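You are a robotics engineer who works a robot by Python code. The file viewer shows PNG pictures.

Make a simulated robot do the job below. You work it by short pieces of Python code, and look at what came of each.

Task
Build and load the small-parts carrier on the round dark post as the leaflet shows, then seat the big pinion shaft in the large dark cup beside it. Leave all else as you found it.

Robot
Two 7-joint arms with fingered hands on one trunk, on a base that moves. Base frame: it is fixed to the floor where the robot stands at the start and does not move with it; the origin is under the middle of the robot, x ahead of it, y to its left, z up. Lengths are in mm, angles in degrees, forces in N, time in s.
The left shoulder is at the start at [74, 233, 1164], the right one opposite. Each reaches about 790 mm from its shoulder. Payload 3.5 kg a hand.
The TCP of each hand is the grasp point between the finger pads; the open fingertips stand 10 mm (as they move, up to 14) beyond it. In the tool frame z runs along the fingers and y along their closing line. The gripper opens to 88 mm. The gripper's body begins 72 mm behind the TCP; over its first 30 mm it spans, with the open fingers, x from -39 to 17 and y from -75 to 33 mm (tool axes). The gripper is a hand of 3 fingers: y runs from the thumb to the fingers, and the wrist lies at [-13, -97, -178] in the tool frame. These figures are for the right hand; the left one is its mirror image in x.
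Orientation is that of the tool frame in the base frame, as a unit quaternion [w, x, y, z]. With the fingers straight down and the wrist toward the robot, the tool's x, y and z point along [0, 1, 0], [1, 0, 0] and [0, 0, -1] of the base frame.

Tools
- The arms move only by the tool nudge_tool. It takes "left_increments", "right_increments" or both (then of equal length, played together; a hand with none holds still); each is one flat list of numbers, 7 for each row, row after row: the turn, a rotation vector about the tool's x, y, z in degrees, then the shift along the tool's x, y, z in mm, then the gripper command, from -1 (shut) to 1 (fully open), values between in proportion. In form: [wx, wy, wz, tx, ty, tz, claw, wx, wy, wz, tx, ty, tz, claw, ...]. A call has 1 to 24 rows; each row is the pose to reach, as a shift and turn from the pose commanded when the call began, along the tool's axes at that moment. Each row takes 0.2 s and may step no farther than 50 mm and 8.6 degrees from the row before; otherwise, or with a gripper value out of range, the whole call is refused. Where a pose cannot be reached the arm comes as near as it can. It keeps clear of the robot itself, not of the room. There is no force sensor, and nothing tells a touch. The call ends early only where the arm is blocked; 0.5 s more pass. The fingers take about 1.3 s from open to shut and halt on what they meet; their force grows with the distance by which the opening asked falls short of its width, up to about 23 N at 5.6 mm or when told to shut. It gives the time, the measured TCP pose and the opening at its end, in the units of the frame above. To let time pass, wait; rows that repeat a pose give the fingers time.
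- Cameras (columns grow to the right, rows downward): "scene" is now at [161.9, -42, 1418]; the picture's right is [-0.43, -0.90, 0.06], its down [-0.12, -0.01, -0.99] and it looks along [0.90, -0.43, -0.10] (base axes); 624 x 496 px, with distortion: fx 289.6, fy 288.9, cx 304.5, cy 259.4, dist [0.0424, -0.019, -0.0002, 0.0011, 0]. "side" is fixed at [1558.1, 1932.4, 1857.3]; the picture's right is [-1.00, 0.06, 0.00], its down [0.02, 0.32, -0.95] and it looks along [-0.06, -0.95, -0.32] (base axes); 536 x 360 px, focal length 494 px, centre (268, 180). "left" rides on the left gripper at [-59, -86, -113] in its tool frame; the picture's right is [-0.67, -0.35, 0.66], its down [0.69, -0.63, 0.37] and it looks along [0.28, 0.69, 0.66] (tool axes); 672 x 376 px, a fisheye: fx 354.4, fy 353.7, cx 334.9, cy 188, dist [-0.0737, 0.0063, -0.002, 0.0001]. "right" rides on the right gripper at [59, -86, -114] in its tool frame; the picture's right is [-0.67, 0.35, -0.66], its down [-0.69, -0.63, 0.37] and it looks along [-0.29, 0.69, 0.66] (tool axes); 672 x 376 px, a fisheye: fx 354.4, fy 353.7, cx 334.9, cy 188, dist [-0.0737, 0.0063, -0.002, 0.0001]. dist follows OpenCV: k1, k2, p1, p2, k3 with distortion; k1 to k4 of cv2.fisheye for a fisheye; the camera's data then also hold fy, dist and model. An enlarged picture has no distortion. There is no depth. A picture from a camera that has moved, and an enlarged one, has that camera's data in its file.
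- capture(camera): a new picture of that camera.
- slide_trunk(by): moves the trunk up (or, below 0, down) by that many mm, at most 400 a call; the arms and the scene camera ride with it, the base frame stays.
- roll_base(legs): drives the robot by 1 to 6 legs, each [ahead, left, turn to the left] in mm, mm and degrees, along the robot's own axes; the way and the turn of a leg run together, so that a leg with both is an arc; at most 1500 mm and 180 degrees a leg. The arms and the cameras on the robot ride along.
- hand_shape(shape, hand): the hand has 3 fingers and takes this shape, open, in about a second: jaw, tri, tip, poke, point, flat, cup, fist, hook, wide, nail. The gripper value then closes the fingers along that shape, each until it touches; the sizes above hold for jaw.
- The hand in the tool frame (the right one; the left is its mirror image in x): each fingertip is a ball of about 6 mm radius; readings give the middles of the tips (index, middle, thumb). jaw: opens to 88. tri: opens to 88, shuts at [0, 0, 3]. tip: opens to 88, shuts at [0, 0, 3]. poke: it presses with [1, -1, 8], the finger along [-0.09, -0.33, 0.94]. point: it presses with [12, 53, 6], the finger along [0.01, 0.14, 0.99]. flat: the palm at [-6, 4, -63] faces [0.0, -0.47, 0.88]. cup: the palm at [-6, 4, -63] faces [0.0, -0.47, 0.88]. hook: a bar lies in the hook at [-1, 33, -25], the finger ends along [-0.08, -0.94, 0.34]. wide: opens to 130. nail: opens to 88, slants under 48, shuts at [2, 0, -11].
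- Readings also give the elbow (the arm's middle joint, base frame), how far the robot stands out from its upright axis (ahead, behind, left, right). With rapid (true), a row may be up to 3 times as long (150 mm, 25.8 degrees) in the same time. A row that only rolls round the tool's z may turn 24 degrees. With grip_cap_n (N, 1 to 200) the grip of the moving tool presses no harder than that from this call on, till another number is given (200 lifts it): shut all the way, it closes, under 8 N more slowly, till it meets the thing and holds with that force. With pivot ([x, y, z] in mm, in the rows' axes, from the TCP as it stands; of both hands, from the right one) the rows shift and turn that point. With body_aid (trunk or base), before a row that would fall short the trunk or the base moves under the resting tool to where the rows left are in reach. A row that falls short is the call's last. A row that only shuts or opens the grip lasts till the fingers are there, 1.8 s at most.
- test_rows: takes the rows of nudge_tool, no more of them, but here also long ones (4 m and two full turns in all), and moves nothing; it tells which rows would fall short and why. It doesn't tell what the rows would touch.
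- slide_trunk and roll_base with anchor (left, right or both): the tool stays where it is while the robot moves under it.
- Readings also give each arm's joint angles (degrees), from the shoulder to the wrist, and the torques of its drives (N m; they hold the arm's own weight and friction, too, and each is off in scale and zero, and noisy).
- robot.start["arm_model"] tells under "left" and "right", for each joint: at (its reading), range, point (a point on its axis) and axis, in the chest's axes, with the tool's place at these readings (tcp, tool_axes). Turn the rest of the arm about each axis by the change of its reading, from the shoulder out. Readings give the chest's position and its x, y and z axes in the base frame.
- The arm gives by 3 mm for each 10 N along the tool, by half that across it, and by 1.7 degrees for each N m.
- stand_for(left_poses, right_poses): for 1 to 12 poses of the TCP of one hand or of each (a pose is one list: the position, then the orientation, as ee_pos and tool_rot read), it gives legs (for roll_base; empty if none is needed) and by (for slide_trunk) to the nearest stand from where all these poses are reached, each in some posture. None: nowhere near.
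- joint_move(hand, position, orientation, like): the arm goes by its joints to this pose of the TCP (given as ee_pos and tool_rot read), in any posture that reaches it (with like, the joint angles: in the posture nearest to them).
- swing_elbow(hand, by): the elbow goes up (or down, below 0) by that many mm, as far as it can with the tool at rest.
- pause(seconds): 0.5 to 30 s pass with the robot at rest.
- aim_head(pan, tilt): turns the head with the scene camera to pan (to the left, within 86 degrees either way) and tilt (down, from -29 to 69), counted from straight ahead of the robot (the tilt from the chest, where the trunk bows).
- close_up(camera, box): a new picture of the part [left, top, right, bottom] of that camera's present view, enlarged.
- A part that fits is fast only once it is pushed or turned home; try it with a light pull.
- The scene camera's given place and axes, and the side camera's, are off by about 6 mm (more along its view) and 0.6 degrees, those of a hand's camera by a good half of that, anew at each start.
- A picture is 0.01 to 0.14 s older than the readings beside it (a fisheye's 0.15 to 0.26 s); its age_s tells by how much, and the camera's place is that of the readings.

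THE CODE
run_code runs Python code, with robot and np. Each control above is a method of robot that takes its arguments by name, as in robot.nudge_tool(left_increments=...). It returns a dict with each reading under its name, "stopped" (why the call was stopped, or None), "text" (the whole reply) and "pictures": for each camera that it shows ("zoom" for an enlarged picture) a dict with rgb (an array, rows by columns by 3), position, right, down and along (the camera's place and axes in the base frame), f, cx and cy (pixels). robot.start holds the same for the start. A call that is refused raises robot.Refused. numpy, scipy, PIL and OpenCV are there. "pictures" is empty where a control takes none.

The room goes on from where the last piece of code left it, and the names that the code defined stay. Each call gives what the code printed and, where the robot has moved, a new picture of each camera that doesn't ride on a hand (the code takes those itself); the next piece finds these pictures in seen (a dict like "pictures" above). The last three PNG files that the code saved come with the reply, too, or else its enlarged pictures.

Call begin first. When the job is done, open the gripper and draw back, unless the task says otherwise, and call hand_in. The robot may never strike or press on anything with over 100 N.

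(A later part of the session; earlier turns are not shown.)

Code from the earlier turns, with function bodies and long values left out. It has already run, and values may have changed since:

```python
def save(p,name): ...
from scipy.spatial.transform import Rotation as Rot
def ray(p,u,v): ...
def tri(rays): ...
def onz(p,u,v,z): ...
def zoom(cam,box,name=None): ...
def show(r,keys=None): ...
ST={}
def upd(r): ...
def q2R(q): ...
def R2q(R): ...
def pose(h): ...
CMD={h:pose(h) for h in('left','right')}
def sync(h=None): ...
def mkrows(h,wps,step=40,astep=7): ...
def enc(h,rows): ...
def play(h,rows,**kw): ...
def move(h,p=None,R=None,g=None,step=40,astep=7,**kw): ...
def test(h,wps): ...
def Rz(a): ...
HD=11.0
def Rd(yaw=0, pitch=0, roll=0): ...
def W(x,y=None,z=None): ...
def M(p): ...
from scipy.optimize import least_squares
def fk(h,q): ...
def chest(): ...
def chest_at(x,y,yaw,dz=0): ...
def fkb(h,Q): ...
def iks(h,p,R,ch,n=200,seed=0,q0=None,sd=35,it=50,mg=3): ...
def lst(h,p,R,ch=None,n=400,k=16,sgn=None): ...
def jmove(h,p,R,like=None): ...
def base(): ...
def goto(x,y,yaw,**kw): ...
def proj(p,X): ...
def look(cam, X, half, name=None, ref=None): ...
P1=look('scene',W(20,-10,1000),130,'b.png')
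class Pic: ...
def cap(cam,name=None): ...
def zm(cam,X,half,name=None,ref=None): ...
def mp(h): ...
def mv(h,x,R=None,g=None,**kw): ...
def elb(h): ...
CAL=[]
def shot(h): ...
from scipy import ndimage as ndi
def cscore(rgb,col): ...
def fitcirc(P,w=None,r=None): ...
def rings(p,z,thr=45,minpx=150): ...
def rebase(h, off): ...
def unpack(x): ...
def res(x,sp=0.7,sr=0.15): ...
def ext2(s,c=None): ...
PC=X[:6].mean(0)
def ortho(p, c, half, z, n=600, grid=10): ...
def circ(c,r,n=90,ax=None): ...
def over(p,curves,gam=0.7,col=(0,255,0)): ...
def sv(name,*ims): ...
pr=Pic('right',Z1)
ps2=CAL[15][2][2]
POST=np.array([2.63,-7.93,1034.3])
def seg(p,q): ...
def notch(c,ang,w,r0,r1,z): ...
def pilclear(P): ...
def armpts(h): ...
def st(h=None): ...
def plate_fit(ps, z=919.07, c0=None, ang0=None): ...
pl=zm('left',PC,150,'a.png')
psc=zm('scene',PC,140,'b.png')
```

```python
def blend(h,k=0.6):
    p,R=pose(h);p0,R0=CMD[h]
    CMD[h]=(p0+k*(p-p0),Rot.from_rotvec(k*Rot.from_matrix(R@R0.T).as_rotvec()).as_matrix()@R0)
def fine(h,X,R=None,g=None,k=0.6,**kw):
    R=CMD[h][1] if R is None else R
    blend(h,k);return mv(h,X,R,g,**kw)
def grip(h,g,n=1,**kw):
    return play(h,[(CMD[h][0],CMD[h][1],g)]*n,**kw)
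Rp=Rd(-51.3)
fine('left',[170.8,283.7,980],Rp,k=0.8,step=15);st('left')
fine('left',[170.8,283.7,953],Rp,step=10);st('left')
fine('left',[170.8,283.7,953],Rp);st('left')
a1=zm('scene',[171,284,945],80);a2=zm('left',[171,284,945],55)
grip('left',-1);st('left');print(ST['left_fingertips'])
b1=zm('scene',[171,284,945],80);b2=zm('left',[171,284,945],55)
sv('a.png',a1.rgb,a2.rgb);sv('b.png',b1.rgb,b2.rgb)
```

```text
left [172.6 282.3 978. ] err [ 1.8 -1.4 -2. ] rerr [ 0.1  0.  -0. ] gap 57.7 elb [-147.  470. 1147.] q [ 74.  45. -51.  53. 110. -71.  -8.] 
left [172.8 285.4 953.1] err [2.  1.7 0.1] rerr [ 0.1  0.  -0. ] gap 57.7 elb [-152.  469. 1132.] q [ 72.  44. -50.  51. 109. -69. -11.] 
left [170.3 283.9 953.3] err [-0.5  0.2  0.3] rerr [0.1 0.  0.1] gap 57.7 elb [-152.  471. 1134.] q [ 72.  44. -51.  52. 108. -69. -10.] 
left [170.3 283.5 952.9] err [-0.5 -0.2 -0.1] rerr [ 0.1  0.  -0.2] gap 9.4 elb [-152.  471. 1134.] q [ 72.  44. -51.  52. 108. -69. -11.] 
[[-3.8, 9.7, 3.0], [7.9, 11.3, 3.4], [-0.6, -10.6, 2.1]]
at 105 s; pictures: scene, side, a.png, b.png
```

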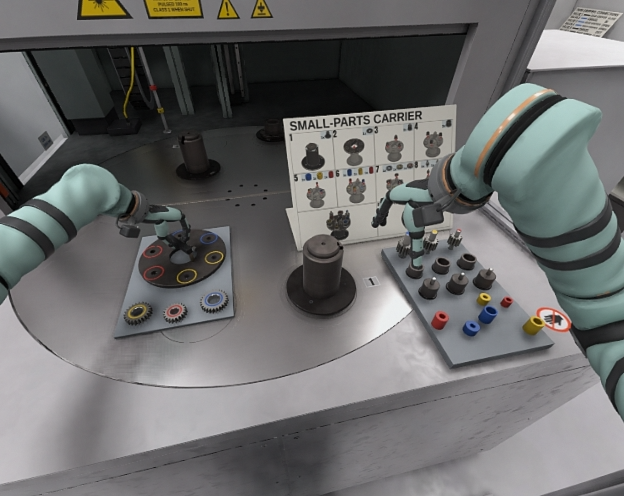

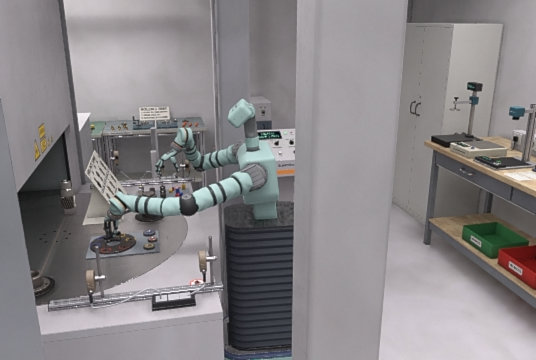

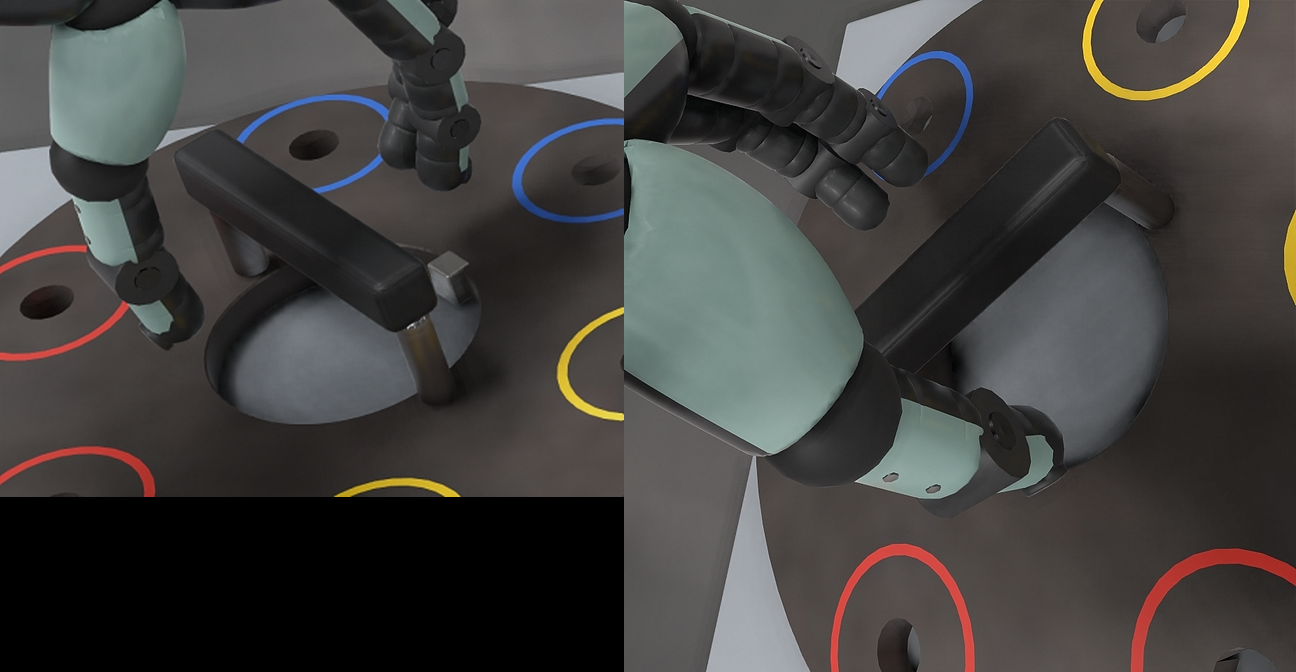

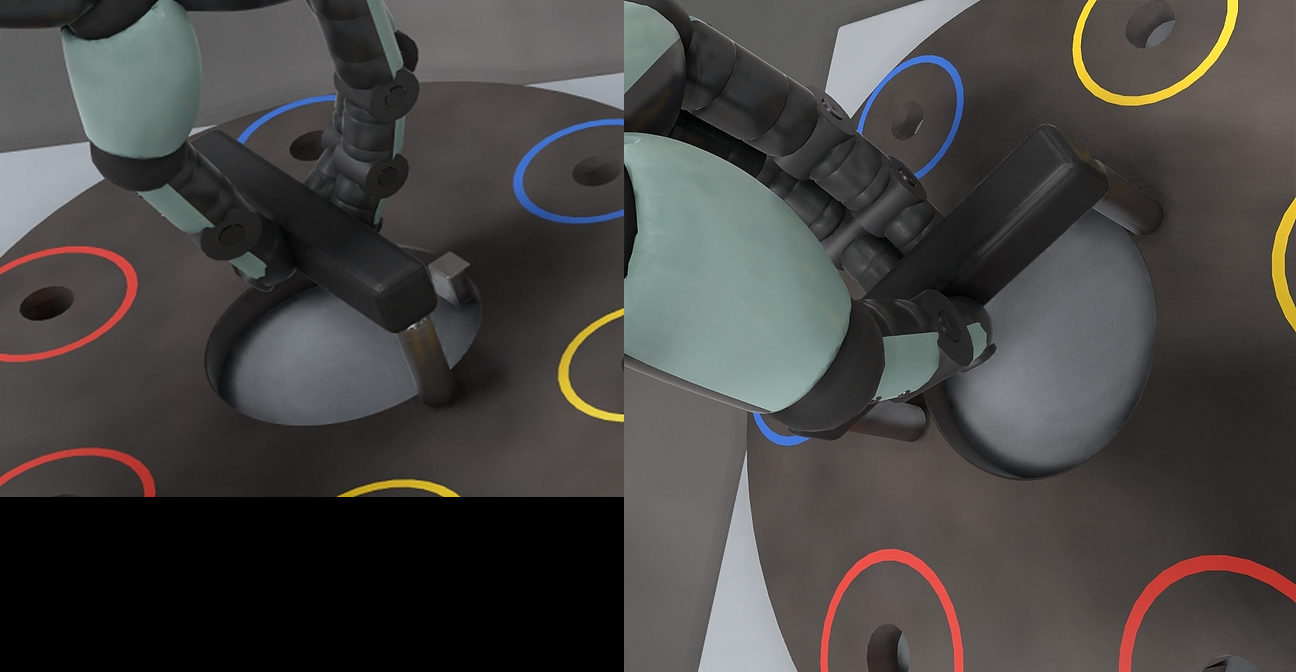

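```python
OFF={'b2':0,'b1':60,'r1':120,'r2':180,'y1':240,'y2':300}
def ringpix(p,thr=45):
    out=[]
    for col in 'ryb':
        s=cscore(p.rgb,col);vv,uu=np.nonzero(s>thr)
        if len(uu)<50: continue
        w=np.clip(s[vv,uu]/np.percentile(s[vv,uu],70),0,1)
        out.append((col,np.c_[uu,vv].astype(float),w))
    return out
def plate6(ps,c0,ang0,verbose=True):
    # 6-dof pose of the plate's top face from ring pixels
    data=[]
    for p in ps:
        o,R=p.ext()
        for col,uv,w in ringpix(p):
            d=np.c_[(uv[:,0]-p.cx)/p.f,(uv[:,1]-p.cy)/p.f,np.ones(len(uv))]@R.T
            k=np.random.default_rng(0).permutation(len(d))[:1500]
            cs=np.array([[75.82*np.cos(np.radians(a_)),75.82*np.sin(np.radians(a_))] for n,a_ in OFF.items() if n[0]==col])
            data.append((o,d[k],w[k],cs))
    def Rof(x): return Rot.from_rotvec(np.radians([x[3],x[4],0])).as_matrix()@Rz(x[5])
    def f(x):
        Rp_=Rof(x);out=[]
        for o,d,w,cs in data:
            ol=Rp_.T@(o-x[:3]);dl=d@Rp_;P=ol[:2]+dl[:,:2]*(-ol[2]/dl[:,2])[:,None]
            out.append(np.linalg.norm(P[:,None]-cs,axis=2).min(1)-19.85)
        return np.concatenate(out)
    w=np.sqrt(np.concatenate([d[2] for d in data]));x=np.r_[c0,0,0,ang0]
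    for th in(15,6,3,2.5):
        m=abs(f(x))<th;x=least_squares(lambda x:(f(x)*w)[m],x).x
    if verbose: print('plate',x,'n',m.sum(),'rms %.2f'%np.std(f(x)[m]))
    return x,Rof(x)
mv('left',[170.8,283.7,978],step=6);st('left')
upd(robot.pause(seconds=0.5))
p=zm('scene',[171,284,944],135,'a.png');x,_=plate6([p],[171,284,944],-51.3)
p2=zm('left',[171,284,944],90,'b.png');x,_=plate6([p2],[171,284,944],-51.3)
st('left')
```

```text
left [170.5 284.2 977.7] err [-0.3  0.5 -0.3] rerr [ 0.1  0.3 -0. ] gap 5.5 elb [-152.  477. 1145.] q [ 73.  46. -50.  55. 109. -72.  -7.] 
plate [168.14 285.55 941.85   2.88   3.61 -46.59] n 4166 rms 0.80
plate [168.28 285.74 942.92   3.02   3.64 -46.39] n 3853 rms 0.75
left [170.6 284.3 977.6] err [-0.2  0.6 -0.4] rerr [ 0.1  0.3 -0. ] gap 5.5 elb [-152.  477. 1145.] q [ 73.  46. -50.  54. 109. -72.  -7.]
at 107 s; pictures: scene, side, a.png, b.png
```

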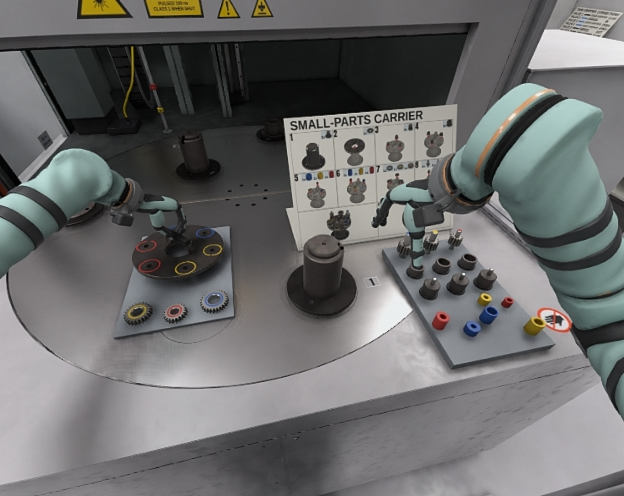

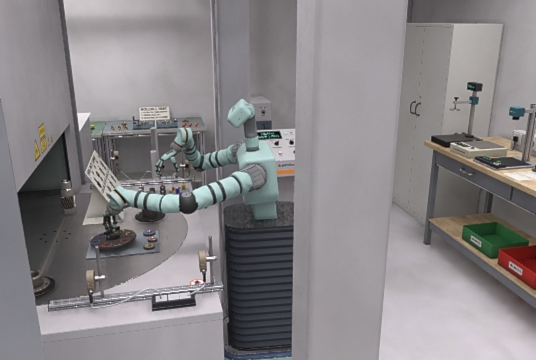

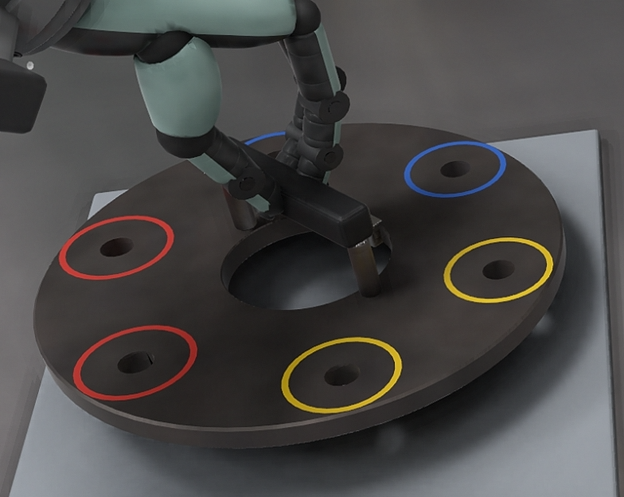

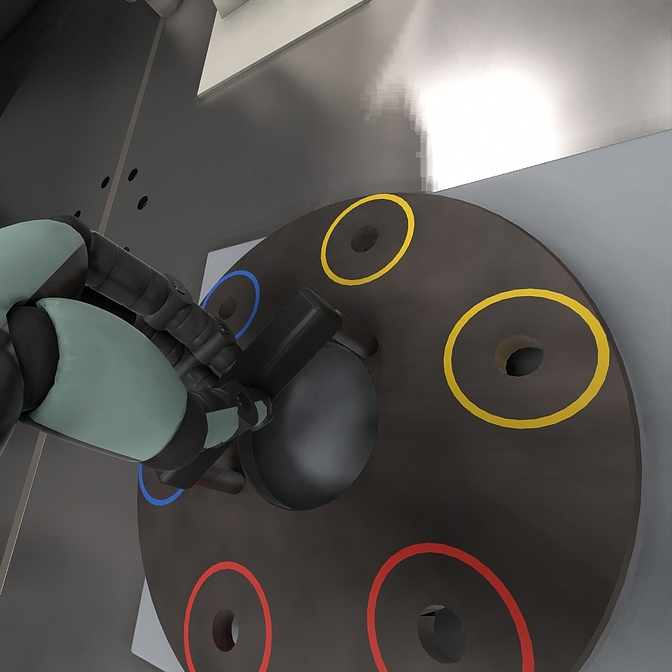

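```python
print(ST['left_fingertips'],ST['left_joint torques'])
upd(robot.pause(seconds=3));st('left');print(ST['left_fingertips'])
p=zm('scene',[171,284,944],135);x,_=plate6([p],[168,285,942],-46.5)
b1=zm('scene',[171,284,970],45);b2=zm('left',[171,284,972],30)
sv('a.png',over(b1,[],0.55),over(b2,[],0.55))
```

```text
[[-3.7, 8.4, 2.3], [10.5, 8.3, 3.3], [-1.7, -7.5, 0.3]] [17.99, 8.0, 7.03, 3.02, 0.52, 0.97, 0.16]
left [170.5 284.3 977.5] err [-0.3  0.6 -0.5] rerr [ 0.1  0.3 -0. ] gap 5.0 elb [-152.  477. 1145.] q [ 73.  46. -50.  54. 109. -71.  -8.] 
[[-3.7, 8.4, 2.3], [9.9, 8.2, 2.7], [0.4, -7.4, 1.0]]
plate [167.55 286.13 942.13   3.19   5.14 -51.33] n 4103 rms 0.81
at 110 s; pictures: scene, side, a.png
```

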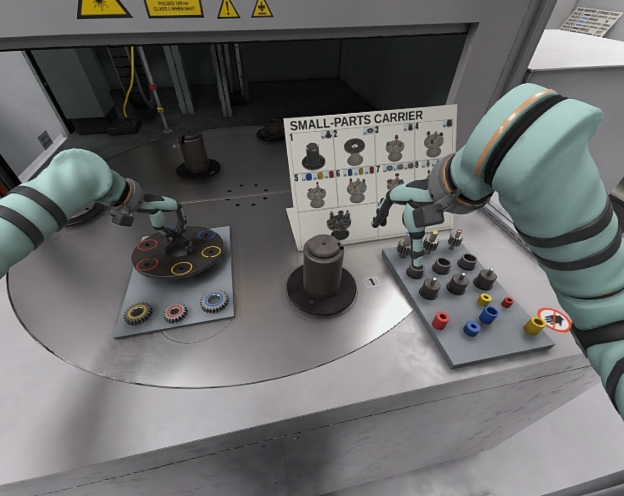

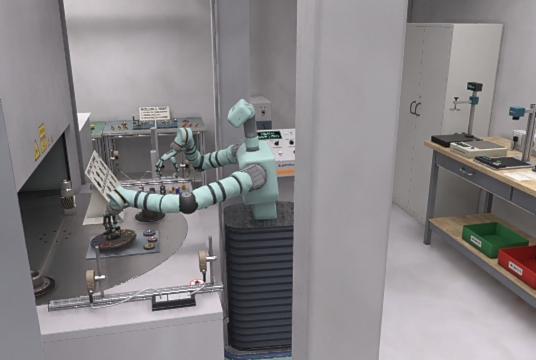

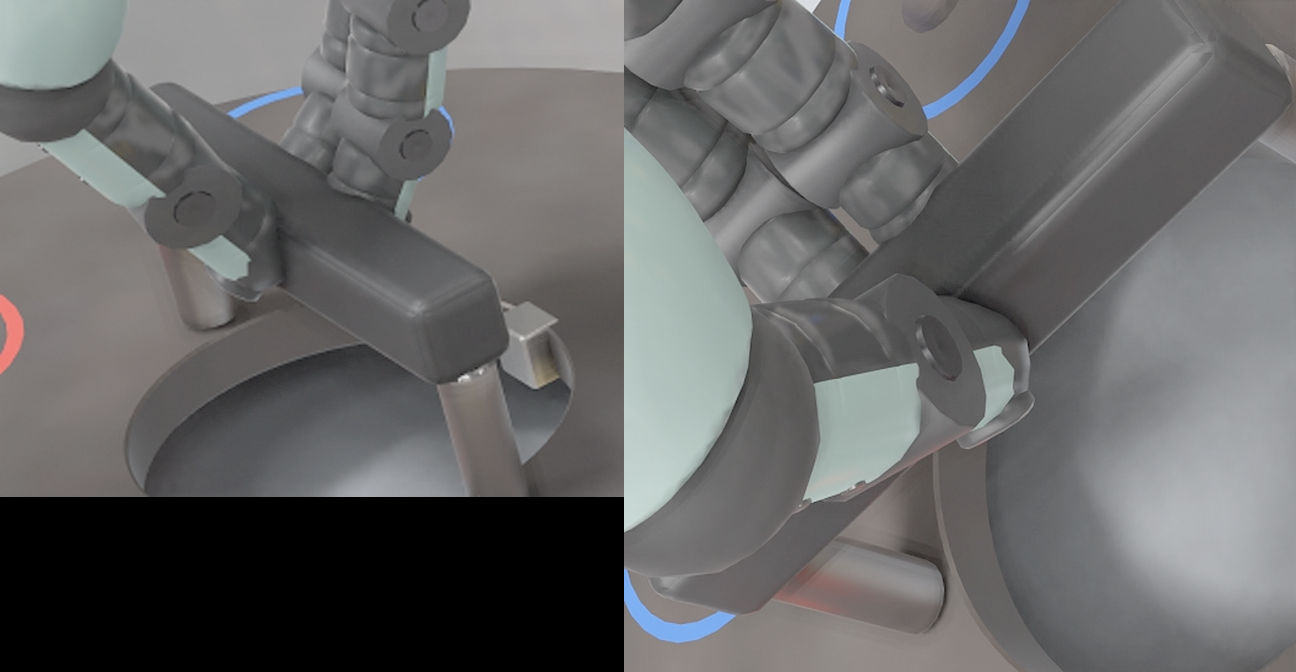

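```python
def MR(h): return Rz(-HD)@CMD[h][1]
def rotM(rv): return Rz(HD)@Rot.from_rotvec(np.radians(rv)).as_matrix()@Rz(-HD)
for i in range(2):
    upd(robot.pause(seconds=1));p=zm('scene',[171,284,944],135);x,_=plate6([p],x[:3],x[5]);print(ST['left_fingertips'],ST['left_finger_gap'])
move('left',None,rotM([-x[3],-x[4],0])@CMD['left'][1],astep=1.5)
for i in range(4):
    upd(robot.pause(seconds=1));p=zm('scene',[171,284,944],135);x,_=plate6([p],x[:3],x[5]);print(ST['left_fingertips'],ST['left_finger_gap'])
sv('a.png',p.rgb)
```

```text
plate [167.73 286.18 941.97   3.24   5.14 -51.36] n 4115 rms 0.81
[[-3.7, 8.4, 2.3], [9.4, 8.8, 3.0], [0.4, -7.4, 1.0]] 5.4
plate [168.57 287.21 941.91   3.76   4.84 -58.25] n 4459 rms 0.80
[[-3.1, 6.4, 2.0], [7.7, 9.4, 4.4], [2.2, -7.0, 0.4]] 5.8
plate [170.82 284.02 942.21  -1.03   0.4  -45.67] n 4330 rms 0.80
[[-2.6, 8.8, 2.8], [8.4, 7.9, 3.3], [-0.7, -7.1, 1.6]] 5.6
plate [169.47 284.36 941.92   0.25   2.87 -58.78] n 4500 rms 0.80
[[-5.2, 7.1, 1.4], [8.1, 10.0, 4.3], [2.1, -6.8, 0.4]] 5.6
plate [169.32 284.58 941.85  -0.44   1.23 -54.78] n 4500 rms 0.80
[[-5.3, 6.4, 2.4], [7.9, 7.9, 2.9], [-1.1, -8.8, 1.5]] 4.8
plate [168.83 283.49 941.86  -1.79   0.51 -49.99] n 4384 rms 0.80
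[[-5.3, 6.4, 2.4], [8.8, 7.0, 2.7], [-1.1, -8.8, 1.5]] 5.2
at 118 s; pictures: scene, side, a.png
```

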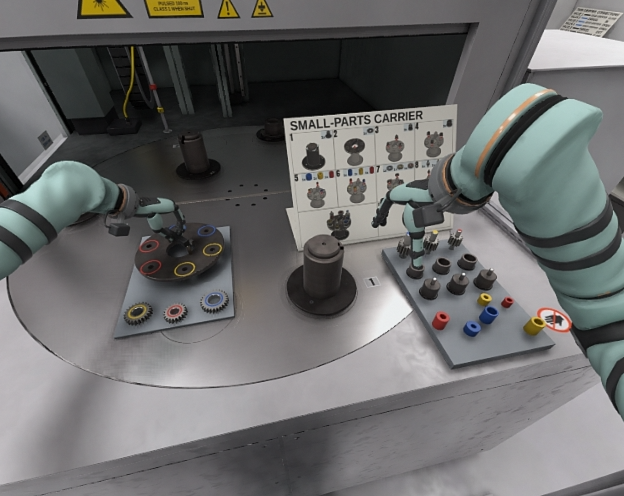

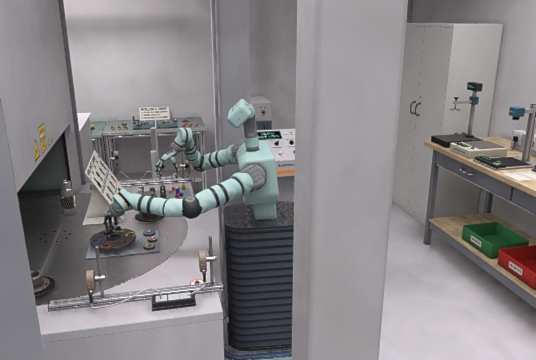

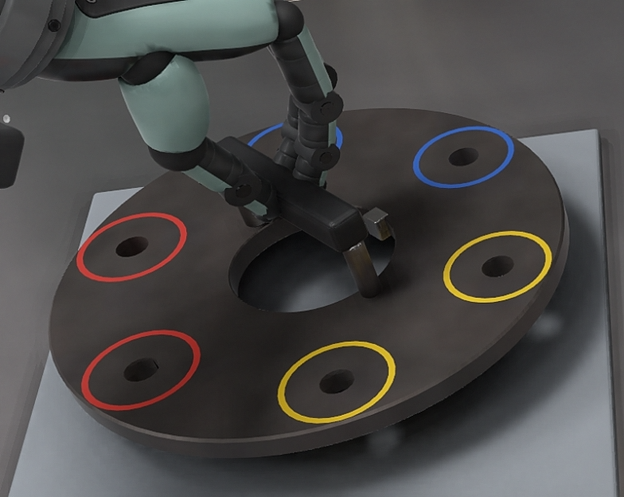

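```python
def series(Xc,n=12,half=135,ang=-52):
    b=cap('scene');ps=[];ts=[]
    u,v=b.proj(Xc);hw=half*b.f/np.linalg.norm(np.array(Xc)-b.o0);hh=hw*.795
    for i in range(n):
        r=robot.close_up(camera='scene',box=[float(k) for k in(u-hw,v-hh,u+hw,v+hh)]);ps.append(Pic('scene',r['pictures']['zoom']));ts.append(r.get('t'))
    out=[]
    for t,p in zip(ts,ps):
        x,_=plate6([p],Xc,ang,False);print(t,x);out.append(x)
    return np.array(out),ps
xs,ps=series([170,284,942]);sv('a.png',ps[-1].rgb)
```

```text
None [168.98 283.5  941.78  -1.78   0.52 -49.97]
None [168.98 283.5  941.78  -1.77   0.52 -49.96]
None [169.03 283.53 941.73  -1.8    0.51 -49.99]
None [168.97 283.49 941.79  -1.77   0.52 -49.96]
None [168.93 283.5  941.82  -1.78   0.52 -49.97]
None [169.06 283.52 941.71  -1.78   0.5  -49.97]
None [168.98 283.5  941.78  -1.77   0.51 -49.98]
None [168.95 283.49 941.82  -1.76   0.52 -49.98]
None [169.   283.5  941.76  -1.78   0.51 -49.97]
None [168.99 283.5  941.77  -1.78   0.51 -49.97]
None [169.   283.5  941.76  -1.78   0.51 -49.97]
None [168.96 283.5  941.79  -1.78   0.51 -49.97]
at 118 s; pictures: a.png
```

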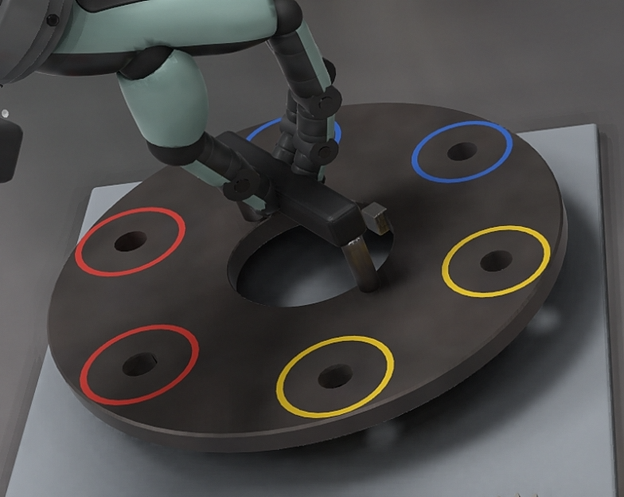

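```python
def series(Xc,n=8,half=135,ang=-52,h='left',dt=0.5):
    out=[]
    for i in range(n):
        upd(robot.pause(seconds=dt));p=zm('scene',Xc,half)
        x,_=plate6([p],Xc,ang,False);print(ST['t'],x,ST[h+'_finger_gap'],ST[h+'_fingertips']);out.append(x)
    return np.array(out),p
xs,p=series([170,284,942],6)
grip('left',-1,grip_cap_n=14)
xs,p=series([170,284,942],8)
sv('a.png',p.rgb)
```

```text
118.2 [168.94 283.47 941.78  -1.8    0.52 -49.94] 5.2 [[-5.3, 6.4, 2.4], [8.8, 7.0, 2.7], [-1.1, -8.8, 1.5]]
118.7 [169.08 283.6  941.7   -1.79   0.51 -49.97] 5.2 [[-5.3, 6.4, 2.4], [8.8, 7.0, 2.7], [-1.1, -8.8, 1.5]]
119.2 [168.26 283.   941.56  -2.44   1.73 -52.13] 5.0 [[-5.3, 6.4, 2.4], [7.5, 7.5, 3.4], [-1.1, -8.8, 1.5]]
119.7 [168.27 283.11 941.77  -2.2    1.55 -51.81] 4.9 [[-5.3, 6.4, 2.4], [7.5, 7.5, 3.4], [-1.1, -8.8, 1.5]]
120.2 [168.29 283.13 941.77  -2.2    1.54 -51.82] 4.9 [[-5.3, 6.4, 2.4], [7.5, 7.5, 3.4], [-1.1, -8.8, 1.5]]
120.7 [168.3  283.16 941.75  -2.19   1.54 -51.81] 4.9 [[-5.3, 6.4, 2.4], [7.5, 7.5, 3.4], [-1.1, -8.8, 1.5]]
121.9 [169.36 284.06 941.04  -1.02   1.63 -43.64] 5.8 [[-2.9, 7.7, 3.3], [8.3, 6.8, 3.7], [-0.1, -9.2, 2.1]]
122.4 [168.96 283.79 941.07  -1.77   2.05 -48.62] 5.8 [[-4.3, 7.0, 2.7], [9.0, 8.3, 2.9], [-0.1, -9.2, 2.1]]
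122.9 [169.2  283.79 940.88  -1.78   1.97 -48.28] 5.8 [[-4.3, 7.0, 2.7], [9.0, 8.3, 2.9], [-0.1, -9.2, 2.1]]
123.4 [169.05 283.84 940.96  -1.8    2.1  -48.12] 5.8 [[-4.3, 7.0, 2.7], [9.0, 8.3, 2.9], [-0.1, -9.2, 2.1]]
123.9 [169.13 283.8  940.87  -1.93   2.16 -48.33] 5.8 [[-4.3, 7.0, 2.7], [9.0, 8.3, 2.9], [-0.1, -9.2, 2.1]]
124.4 [169.06 283.69 940.87  -1.94   2.21 -48.29] 5.8 [[-4.3, 7.0, 2.7], [9.0, 8.3, 2.9], [-0.1, -9.2, 2.1]]
124.9 [168.94 283.68 940.99  -1.92   2.2  -48.23] 5.8 [[-4.3, 7.0, 2.7], [9.0, 8.3, 2.9], [-0.1, -9.2, 2.1]]
125.4 [169.05 283.71 940.92  -1.87   2.17 -48.26] 5.8 [[-4.3, 7.0, 2.7], [9.0, 8.3, 2.9], [-0.1, -9.2, 2.1]]
at 125 s; pictures: scene, side, a.png
```

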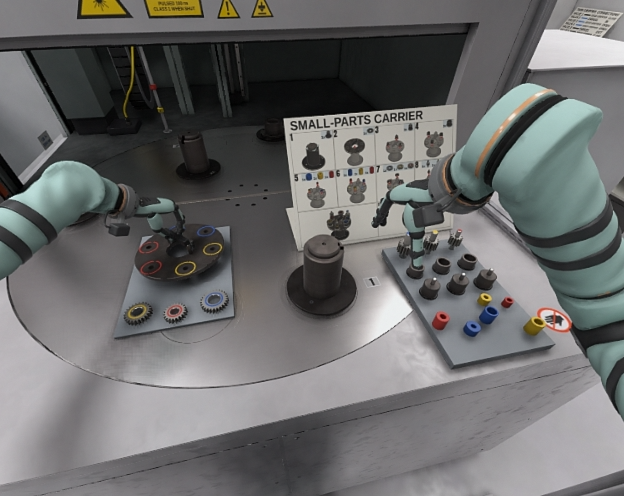

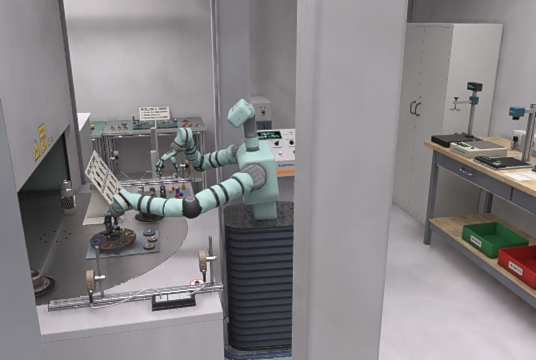

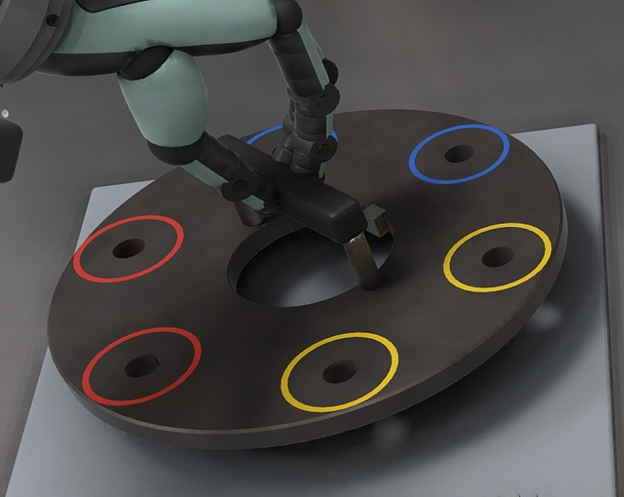

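```python
def samp(p,P,chan=None):
    uv=p.proj(P.reshape(-1,3));img=p.rgb.astype(float) if chan is None else chan
    if img.ndim==2: img=img[...,None]
    out=np.stack([ndi.map_coordinates(img[...,k],[uv[:,1],uv[:,0]],order=1,cval=np.nan) for k in range(img.shape[2])],-1)
    return out.reshape(P.shape[:-1]+(-1,))
def edgefit(p,c,r,w=1.5,sign=0,fixr=False,arc=None,chan=None,n=90,it=3,minG=0,ret=False):
    # circle on the plane z=c[2]; sign: +1 brighter outside, -1 darker outside
    c=np.array(c,float);A=np.linspace(0,2*np.pi,n,endpoint=False) if arc is None else np.radians(np.linspace(arc[0],arc[1],n))
    U=np.c_[np.cos(A),np.sin(A),0*A];mmpx=np.linalg.norm(c-p.o0)/p.f
    for k in range(it):
        ww=w if k==0 else max(min(w,3*mmpx),w/2**k)
        ds=min(0.05,mmpx/3);t=np.arange(-ww-4*mmpx,ww+4*mmpx,ds)
        V=samp(p,c+U[:,None]*(r+t)[None,:,None],chan)
        G=ndi.gaussian_filter1d(np.nan_to_num(V),0.9*mmpx/ds,axis=1,order=1)*mmpx/ds
        G=np.linalg.norm(G,axis=2) if sign==0 else sign*G.mean(2)
        G[:,abs(t)>ww]=0;j=G.argmax(1);g=G.max(1);ok=(g>max(minG,0.25*np.median(g)))&~np.isnan(V).any((1,2))
        P=(c+U*(r+t[j])[:,None])[ok,:2]
        if len(P)<8: return None
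        f=(lambda x:np.linalg.norm(P-x[:2],axis=1)-r) if fixr else (lambda x:np.linalg.norm(P-x[:2],axis=1)-x[2])
        s=least_squares(f,np.r_[c[:2],r] if not fixr else c[:2],loss='cauchy',f_scale=max(0.08,0.5*mmpx))
        c[:2]=s.x[:2];r=r if fixr else s.x[2]
    inl=(abs(s.fun)<max(0.15,mmpx)).sum()/n
    return c,round(float(r),2),round(float(inl),2)
pp=zm('scene',POST,60,'a.png')
print(edgefit(pp,POST,4,sign=1),edgefit(pp,POST,28,w=1.2))
for q in(pr,ps2,CAL[12][2][2],CAL[14][2][2],Pic('scene',P1)): print(edgefit(q,POST,4,sign=1),edgefit(q,POST,28,w=1.2))
sv('a.png',ortho(pp,POST+[-4,-25,0],15,POST[2],grid=5),ortho(pr,POST+[-4,-25,0],15,POST[2],grid=5))
grip('left',-1,grip_cap_n=18)
Rl=CMD['left'][1]
mv('left',[160,265,1100],step=10);st('left')
mv('left',[60,90,1100],rotM([0,0,-54.3])@Rl,step=12,astep=3);st('left')
mv('left',[3,-8,1100],step=10);st('left')
upd(robot.pause(seconds=2))
xs,p=series([3,-8,1063],3,ang=-104)
sv('b.png',p.rgb)
```

```text
(array([   3.28,   -8.27, 1034.3 ]), 3.96, 0.98) (array([   3.25,   -8.27, 1034.3 ]), 28.32, 0.79)
(array([   2.31,   -7.81, 1034.3 ]), 3.92, 1.0) (array([   2.27,   -7.81, 1034.3 ]), 28.11, 0.79)
(array([   3.26,   -8.16, 1034.3 ]), 3.95, 1.0) (array([   3.24,   -8.16, 1034.3 ]), 28.36, 0.8)
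(array([   3.47,   -7.94, 1034.3 ]), 3.95, 1.0) (array([   3.47,   -7.94, 1034.3 ]), 28.35, 0.79)
(array([   3.05,   -8.11, 1034.3 ]), 3.94, 1.0) (array([   3.03,   -8.11, 1034.3 ]), 28.37, 0.73)
(array([   3.11,   -7.98, 1034.3 ]), 3.93, 1.0) (array([   3.08,   -7.99, 1034.3 ]), 28.33, 0.78)
left [ 160.   265.4 1100.4] err [-0.   0.4  0.4] rerr [-0.2  0.2 -0.1] gap 4.1 elb [-153.  495. 1195.] q [ 81.  53. -48.  65. 112. -76.   3.] 
left [  58.5   89.8 1100.2] err [-1.5 -0.2  0.2] rerr [-0.   0.2  0. ] gap 4.1 elb [-130.  364. 1196.] q [  88.   28.  -45.   50.  138. -102.  -27.] 
left [   2.1   -7.9 1100.3] err [-0.9  0.1  0.3] rerr [-0.   0.2  0. ] gap 3.7 elb [-133.  320. 1190.] q [ 91.  21. -49.  57. 130. -91. -20.] 
140.3 [   2.85   -7.34 1062.33   -1.57    2.72 -102.89] 3.7 [[-1.1, 6.2, 1.6], [8.8, 6.4, 3.8], [0.7, -8.5, 1.6]]
140.8 [   2.86   -7.35 1062.33   -1.59    2.7  -102.89] 3.7 [[-1.1, 6.2, 1.6], [8.8, 6.4, 3.8], [0.7, -8.5, 1.6]]
141.3 [   2.85   -7.35 1062.33   -1.58    2.71 -102.89] 3.7 [[-1.1, 6.2, 1.6], [8.8, 6.4, 3.8], [0.7, -8.5, 1.6]]
at 141 s; pictures: scene, side, a.png, b.png
```

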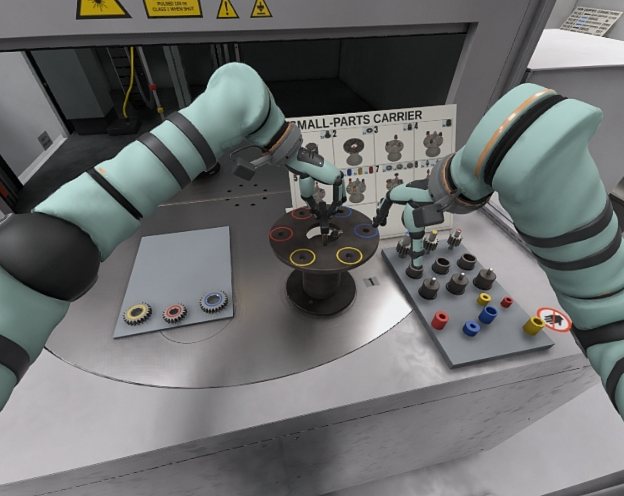

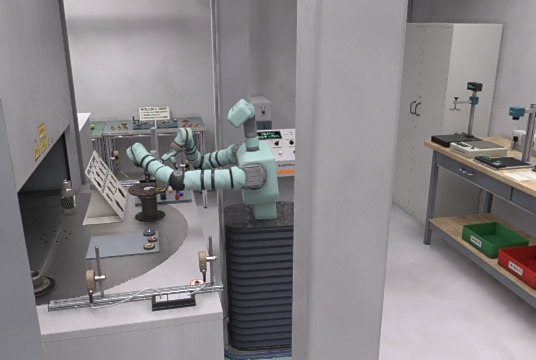

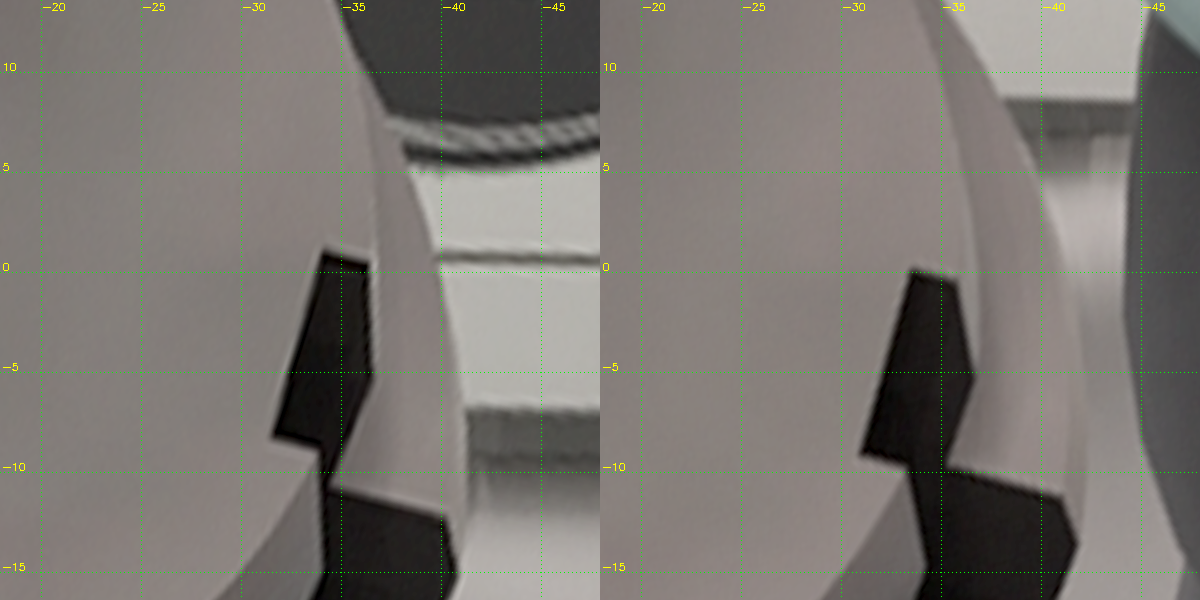

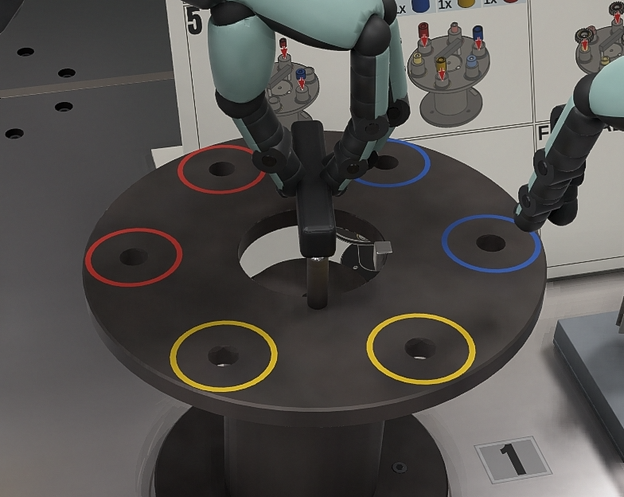

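```python
POST=np.array([3.25,-8.25,1034.3]);NANG=-105.45
def cmdM(h): return M(CMD[h][0])
def servo_plate(x,ztop,gain=1.0,rot=True):
    dR=Rot.from_rotvec(np.radians([-x[3]*gain,-x[4]*gain,(NANG-x[5])*gain])).as_matrix() if rot else np.eye(3)
    c=x[:3];t=cmdM('left');tgt=np.array([POST[0],POST[1],ztop])
    newt=tgt+dR@(t-c)
    mv('left',newt,Rz(HD)@dR@Rz(-HD)@CMD['left'][1],step=4,astep=0.8)
    upd(robot.pause(seconds=1));p=zm('scene',[3,-8,ztop],130);x,_=plate6([p],tgt,NANG);st('left');return x,p
x=xs[-1]
x,p=servo_plate(x,1050)
x,p=servo_plate(x,1048)
sv('a.png',over(p,[],0.6),over(zm('left',[3,-8,1040],45),[],0.6))
```

```text
plate [   0.32   -6.12 1048.3     3.17    0.96 -114.64] n 4330 rms 0.74
left [   1.1   -8.9 1087.1] err [-0.4  1.  -0.5] rerr [-0.4 -0.  -0.2] gap 3.4 elb [-134.  318. 1189.] q [ 90.  20. -49.  58. 128. -91. -22.] 
plate [ -14.1    -6.61 1060.1    -3.66    0.81 -102.62] n 713 rms 1.13
left [   2.5   -9.  1088.6] err [-1.7  0.6  1.1] rerr [-0.2  0.1 -0.2] gap 3.2 elb [-133.  347. 1181.] q [ 88.  24. -51.  68. 120. -80. -14.]
at 148 s; pictures: scene, side, a.png
```

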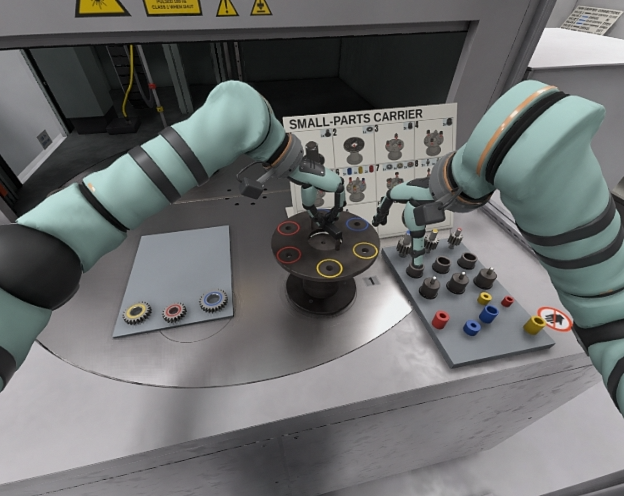

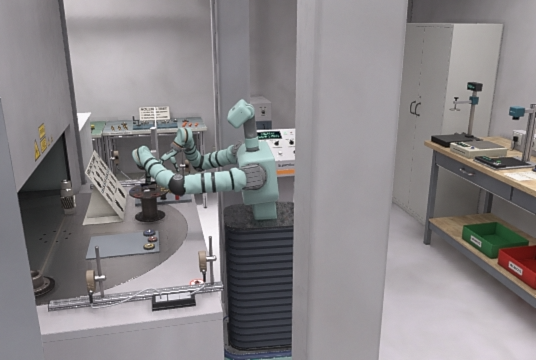

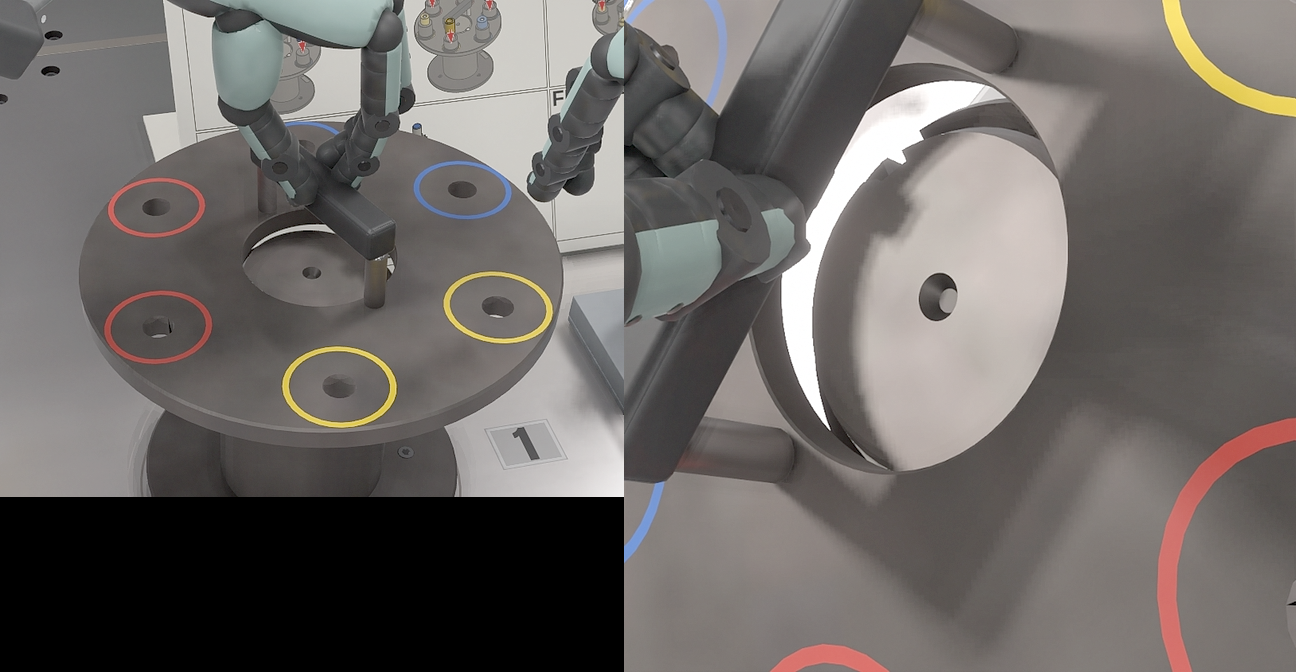

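```python
def plate_any(p,c0):
    # initial angle from the ring blobs
    A=[]
    for col,x,rms,cov in rings(p,c0[2]):
        if rms<2 and abs(x[2]-20)<3 and cov>0.5: A.append((col,x[:2]))
    best=None
    for ang in range(-180,180,2):
        e=sum(min(np.linalg.norm(xy-np.array(c0[:2])-75.8*np.array([np.cos(np.radians(ang+a_)),np.sin(np.radians(ang+a_))])) for n,a_ in OFF.items() if n[0]==col) for col,xy in A)
        if best is None or e<best[0]: best=(e,ang)
    return plate6([p],c0,best[1])[0]
p=zm('scene',[3,-8,1048],130);x=plate_any(p,[3,-8,1048]);print(ST['t'],ST['left_fingertips'],ST['left_finger_gap'])
Rm=mp('left')[1];print(np.degrees(np.arctan2(Rm[1,1],Rm[0,1])),Rm[:,2])
sv('a.png',over(zm('scene',[3,-8,1080],40),[],0.55),over(zm('right',[3,-8,1080],35),[],0.55))
```

```text
plate [  -1.21   -8.98 1048.11   -1.63    1.23  -70.75] n 3989 rms 0.76
147.8 [[-4.1, 8.7, 4.3], [8.9, 5.3, 2.0], [-9.7, -7.0, 1.7]] 3.2
-99.58171502714868 [ 0.07 -0.13 -0.99]
at 148 s; pictures: a.png
```

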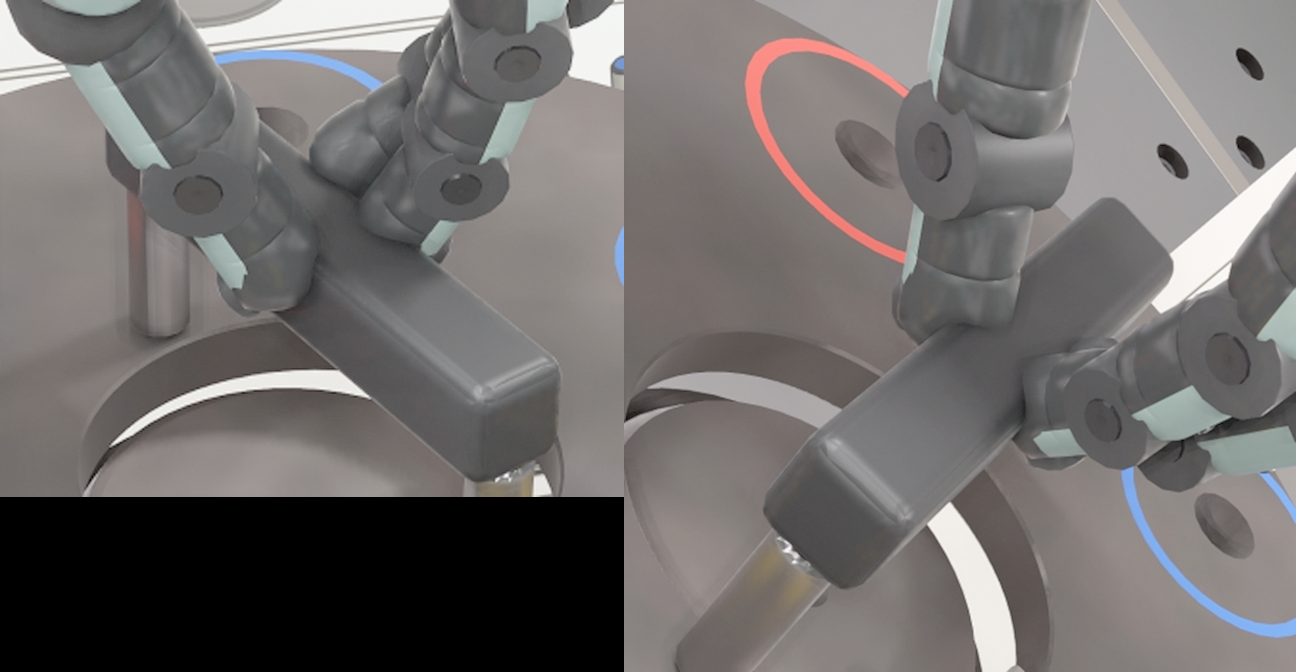

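```python
t=cmdM('left')
play('left',mkrows('left',[(W(t+[4.3,0.7,-2]),CMD['left'][1],-1),(W(t+[4.3,0.7,-7]),CMD['left'][1],-1)],step=1.5))
upd(robot.pause(seconds=0.5))
p=zm('scene',[3,-8,1044],130);x=plate_any(p,[3,-8,1042]);st('left');print(ST['left_fingertips'])
sv('a.png',over(p,[],0.6),over(zm('left',[3,-8,1040],45),[],0.6))
```

```text
plate [   5.98   -7.86 1039.62   -0.53    4.09 -104.11] n 4438 rms 0.76
left [   7.3   -8.1 1080.2] err [-1.3  0.8 -0.3] rerr [-0.2  0.1 -0.2] gap 4.3 elb [-131.  345. 1178.] q [ 88.  24. -51.  66. 120. -80. -16.] 
[[-4.6, 6.3, 2.1], [8.3, 8.9, 3.4], [-0.2, -10.3, 1.5]]
at 150 s; pictures: scene, side, a.png
```

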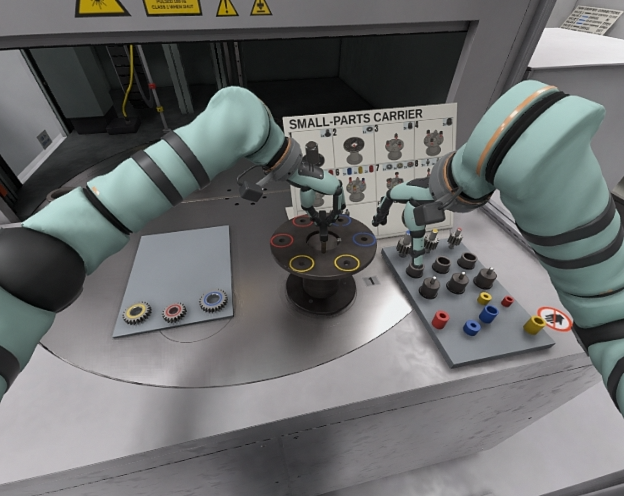

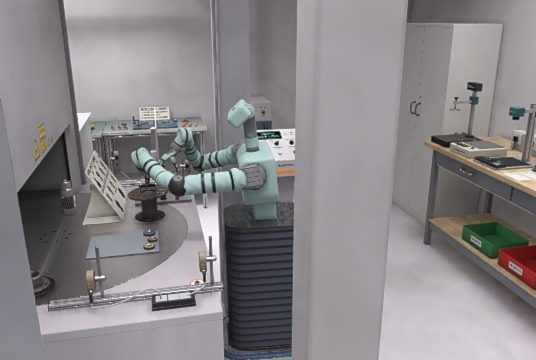

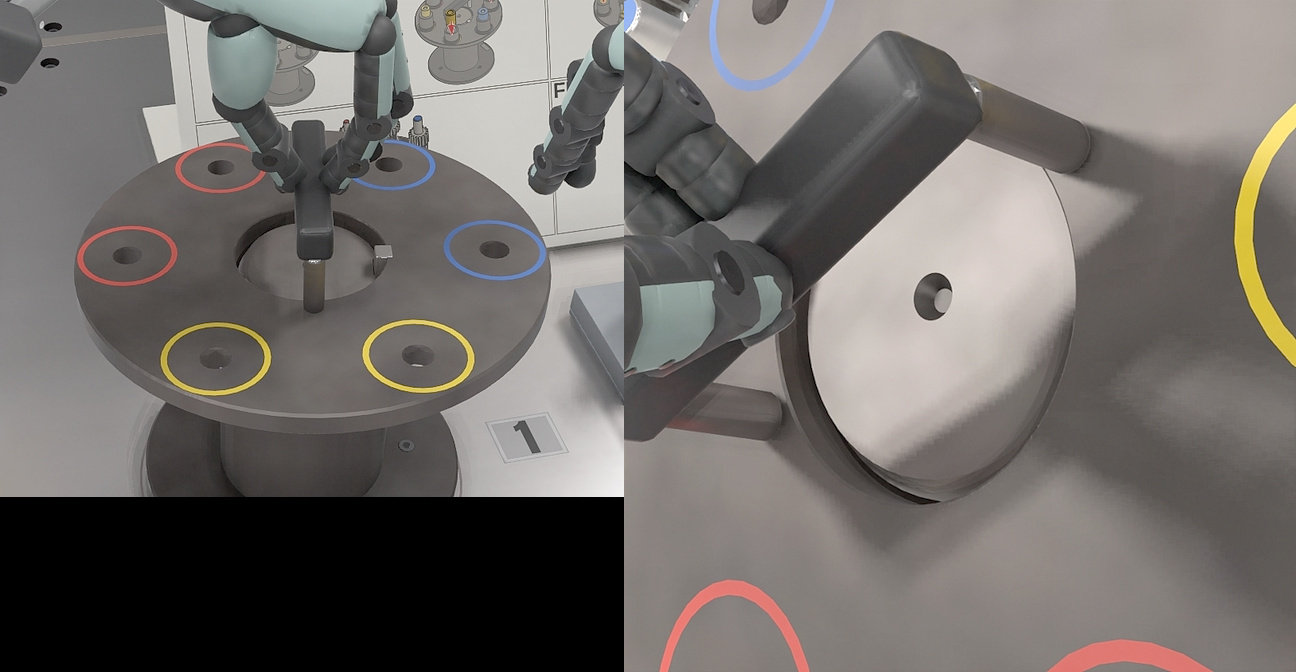

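```python
t=cmdM('left')
play('left',mkrows('left',[(W(t+[-3.5,0,-1]),CMD['left'][1],-1),(W(t+[-4.5,0,-7]),CMD['left'][1],-1)],step=1.2))
upd(robot.pause(seconds=0.5))
p=zm('scene',[3,-8,1040],130);x=plate_any(p,[3,-8,1034]);st('left');print(ST['left_fingertips'])
sv('a.png',over(p,[],0.6),over(zm('left',[3,-8,1040],45),[],0.6))
```

```text
plate [   4.64   -8.3  1034.19   -1.85   -1.17 -103.28] n 4454 rms 0.75
left [   1.9   -8.6 1074.7] err [-2.2  0.4  1.2] rerr [-0.3  0.1 -0.3] gap 4.3 elb [-132.  350. 1171.] q [ 87.  24. -51.  68. 119. -80. -15.] 
[[-6.3, 6.2, 2.5], [9.2, 9.0, 3.7], [0.0, -10.5, 2.9]]
at 153 s; pictures: scene, side, a.png
```

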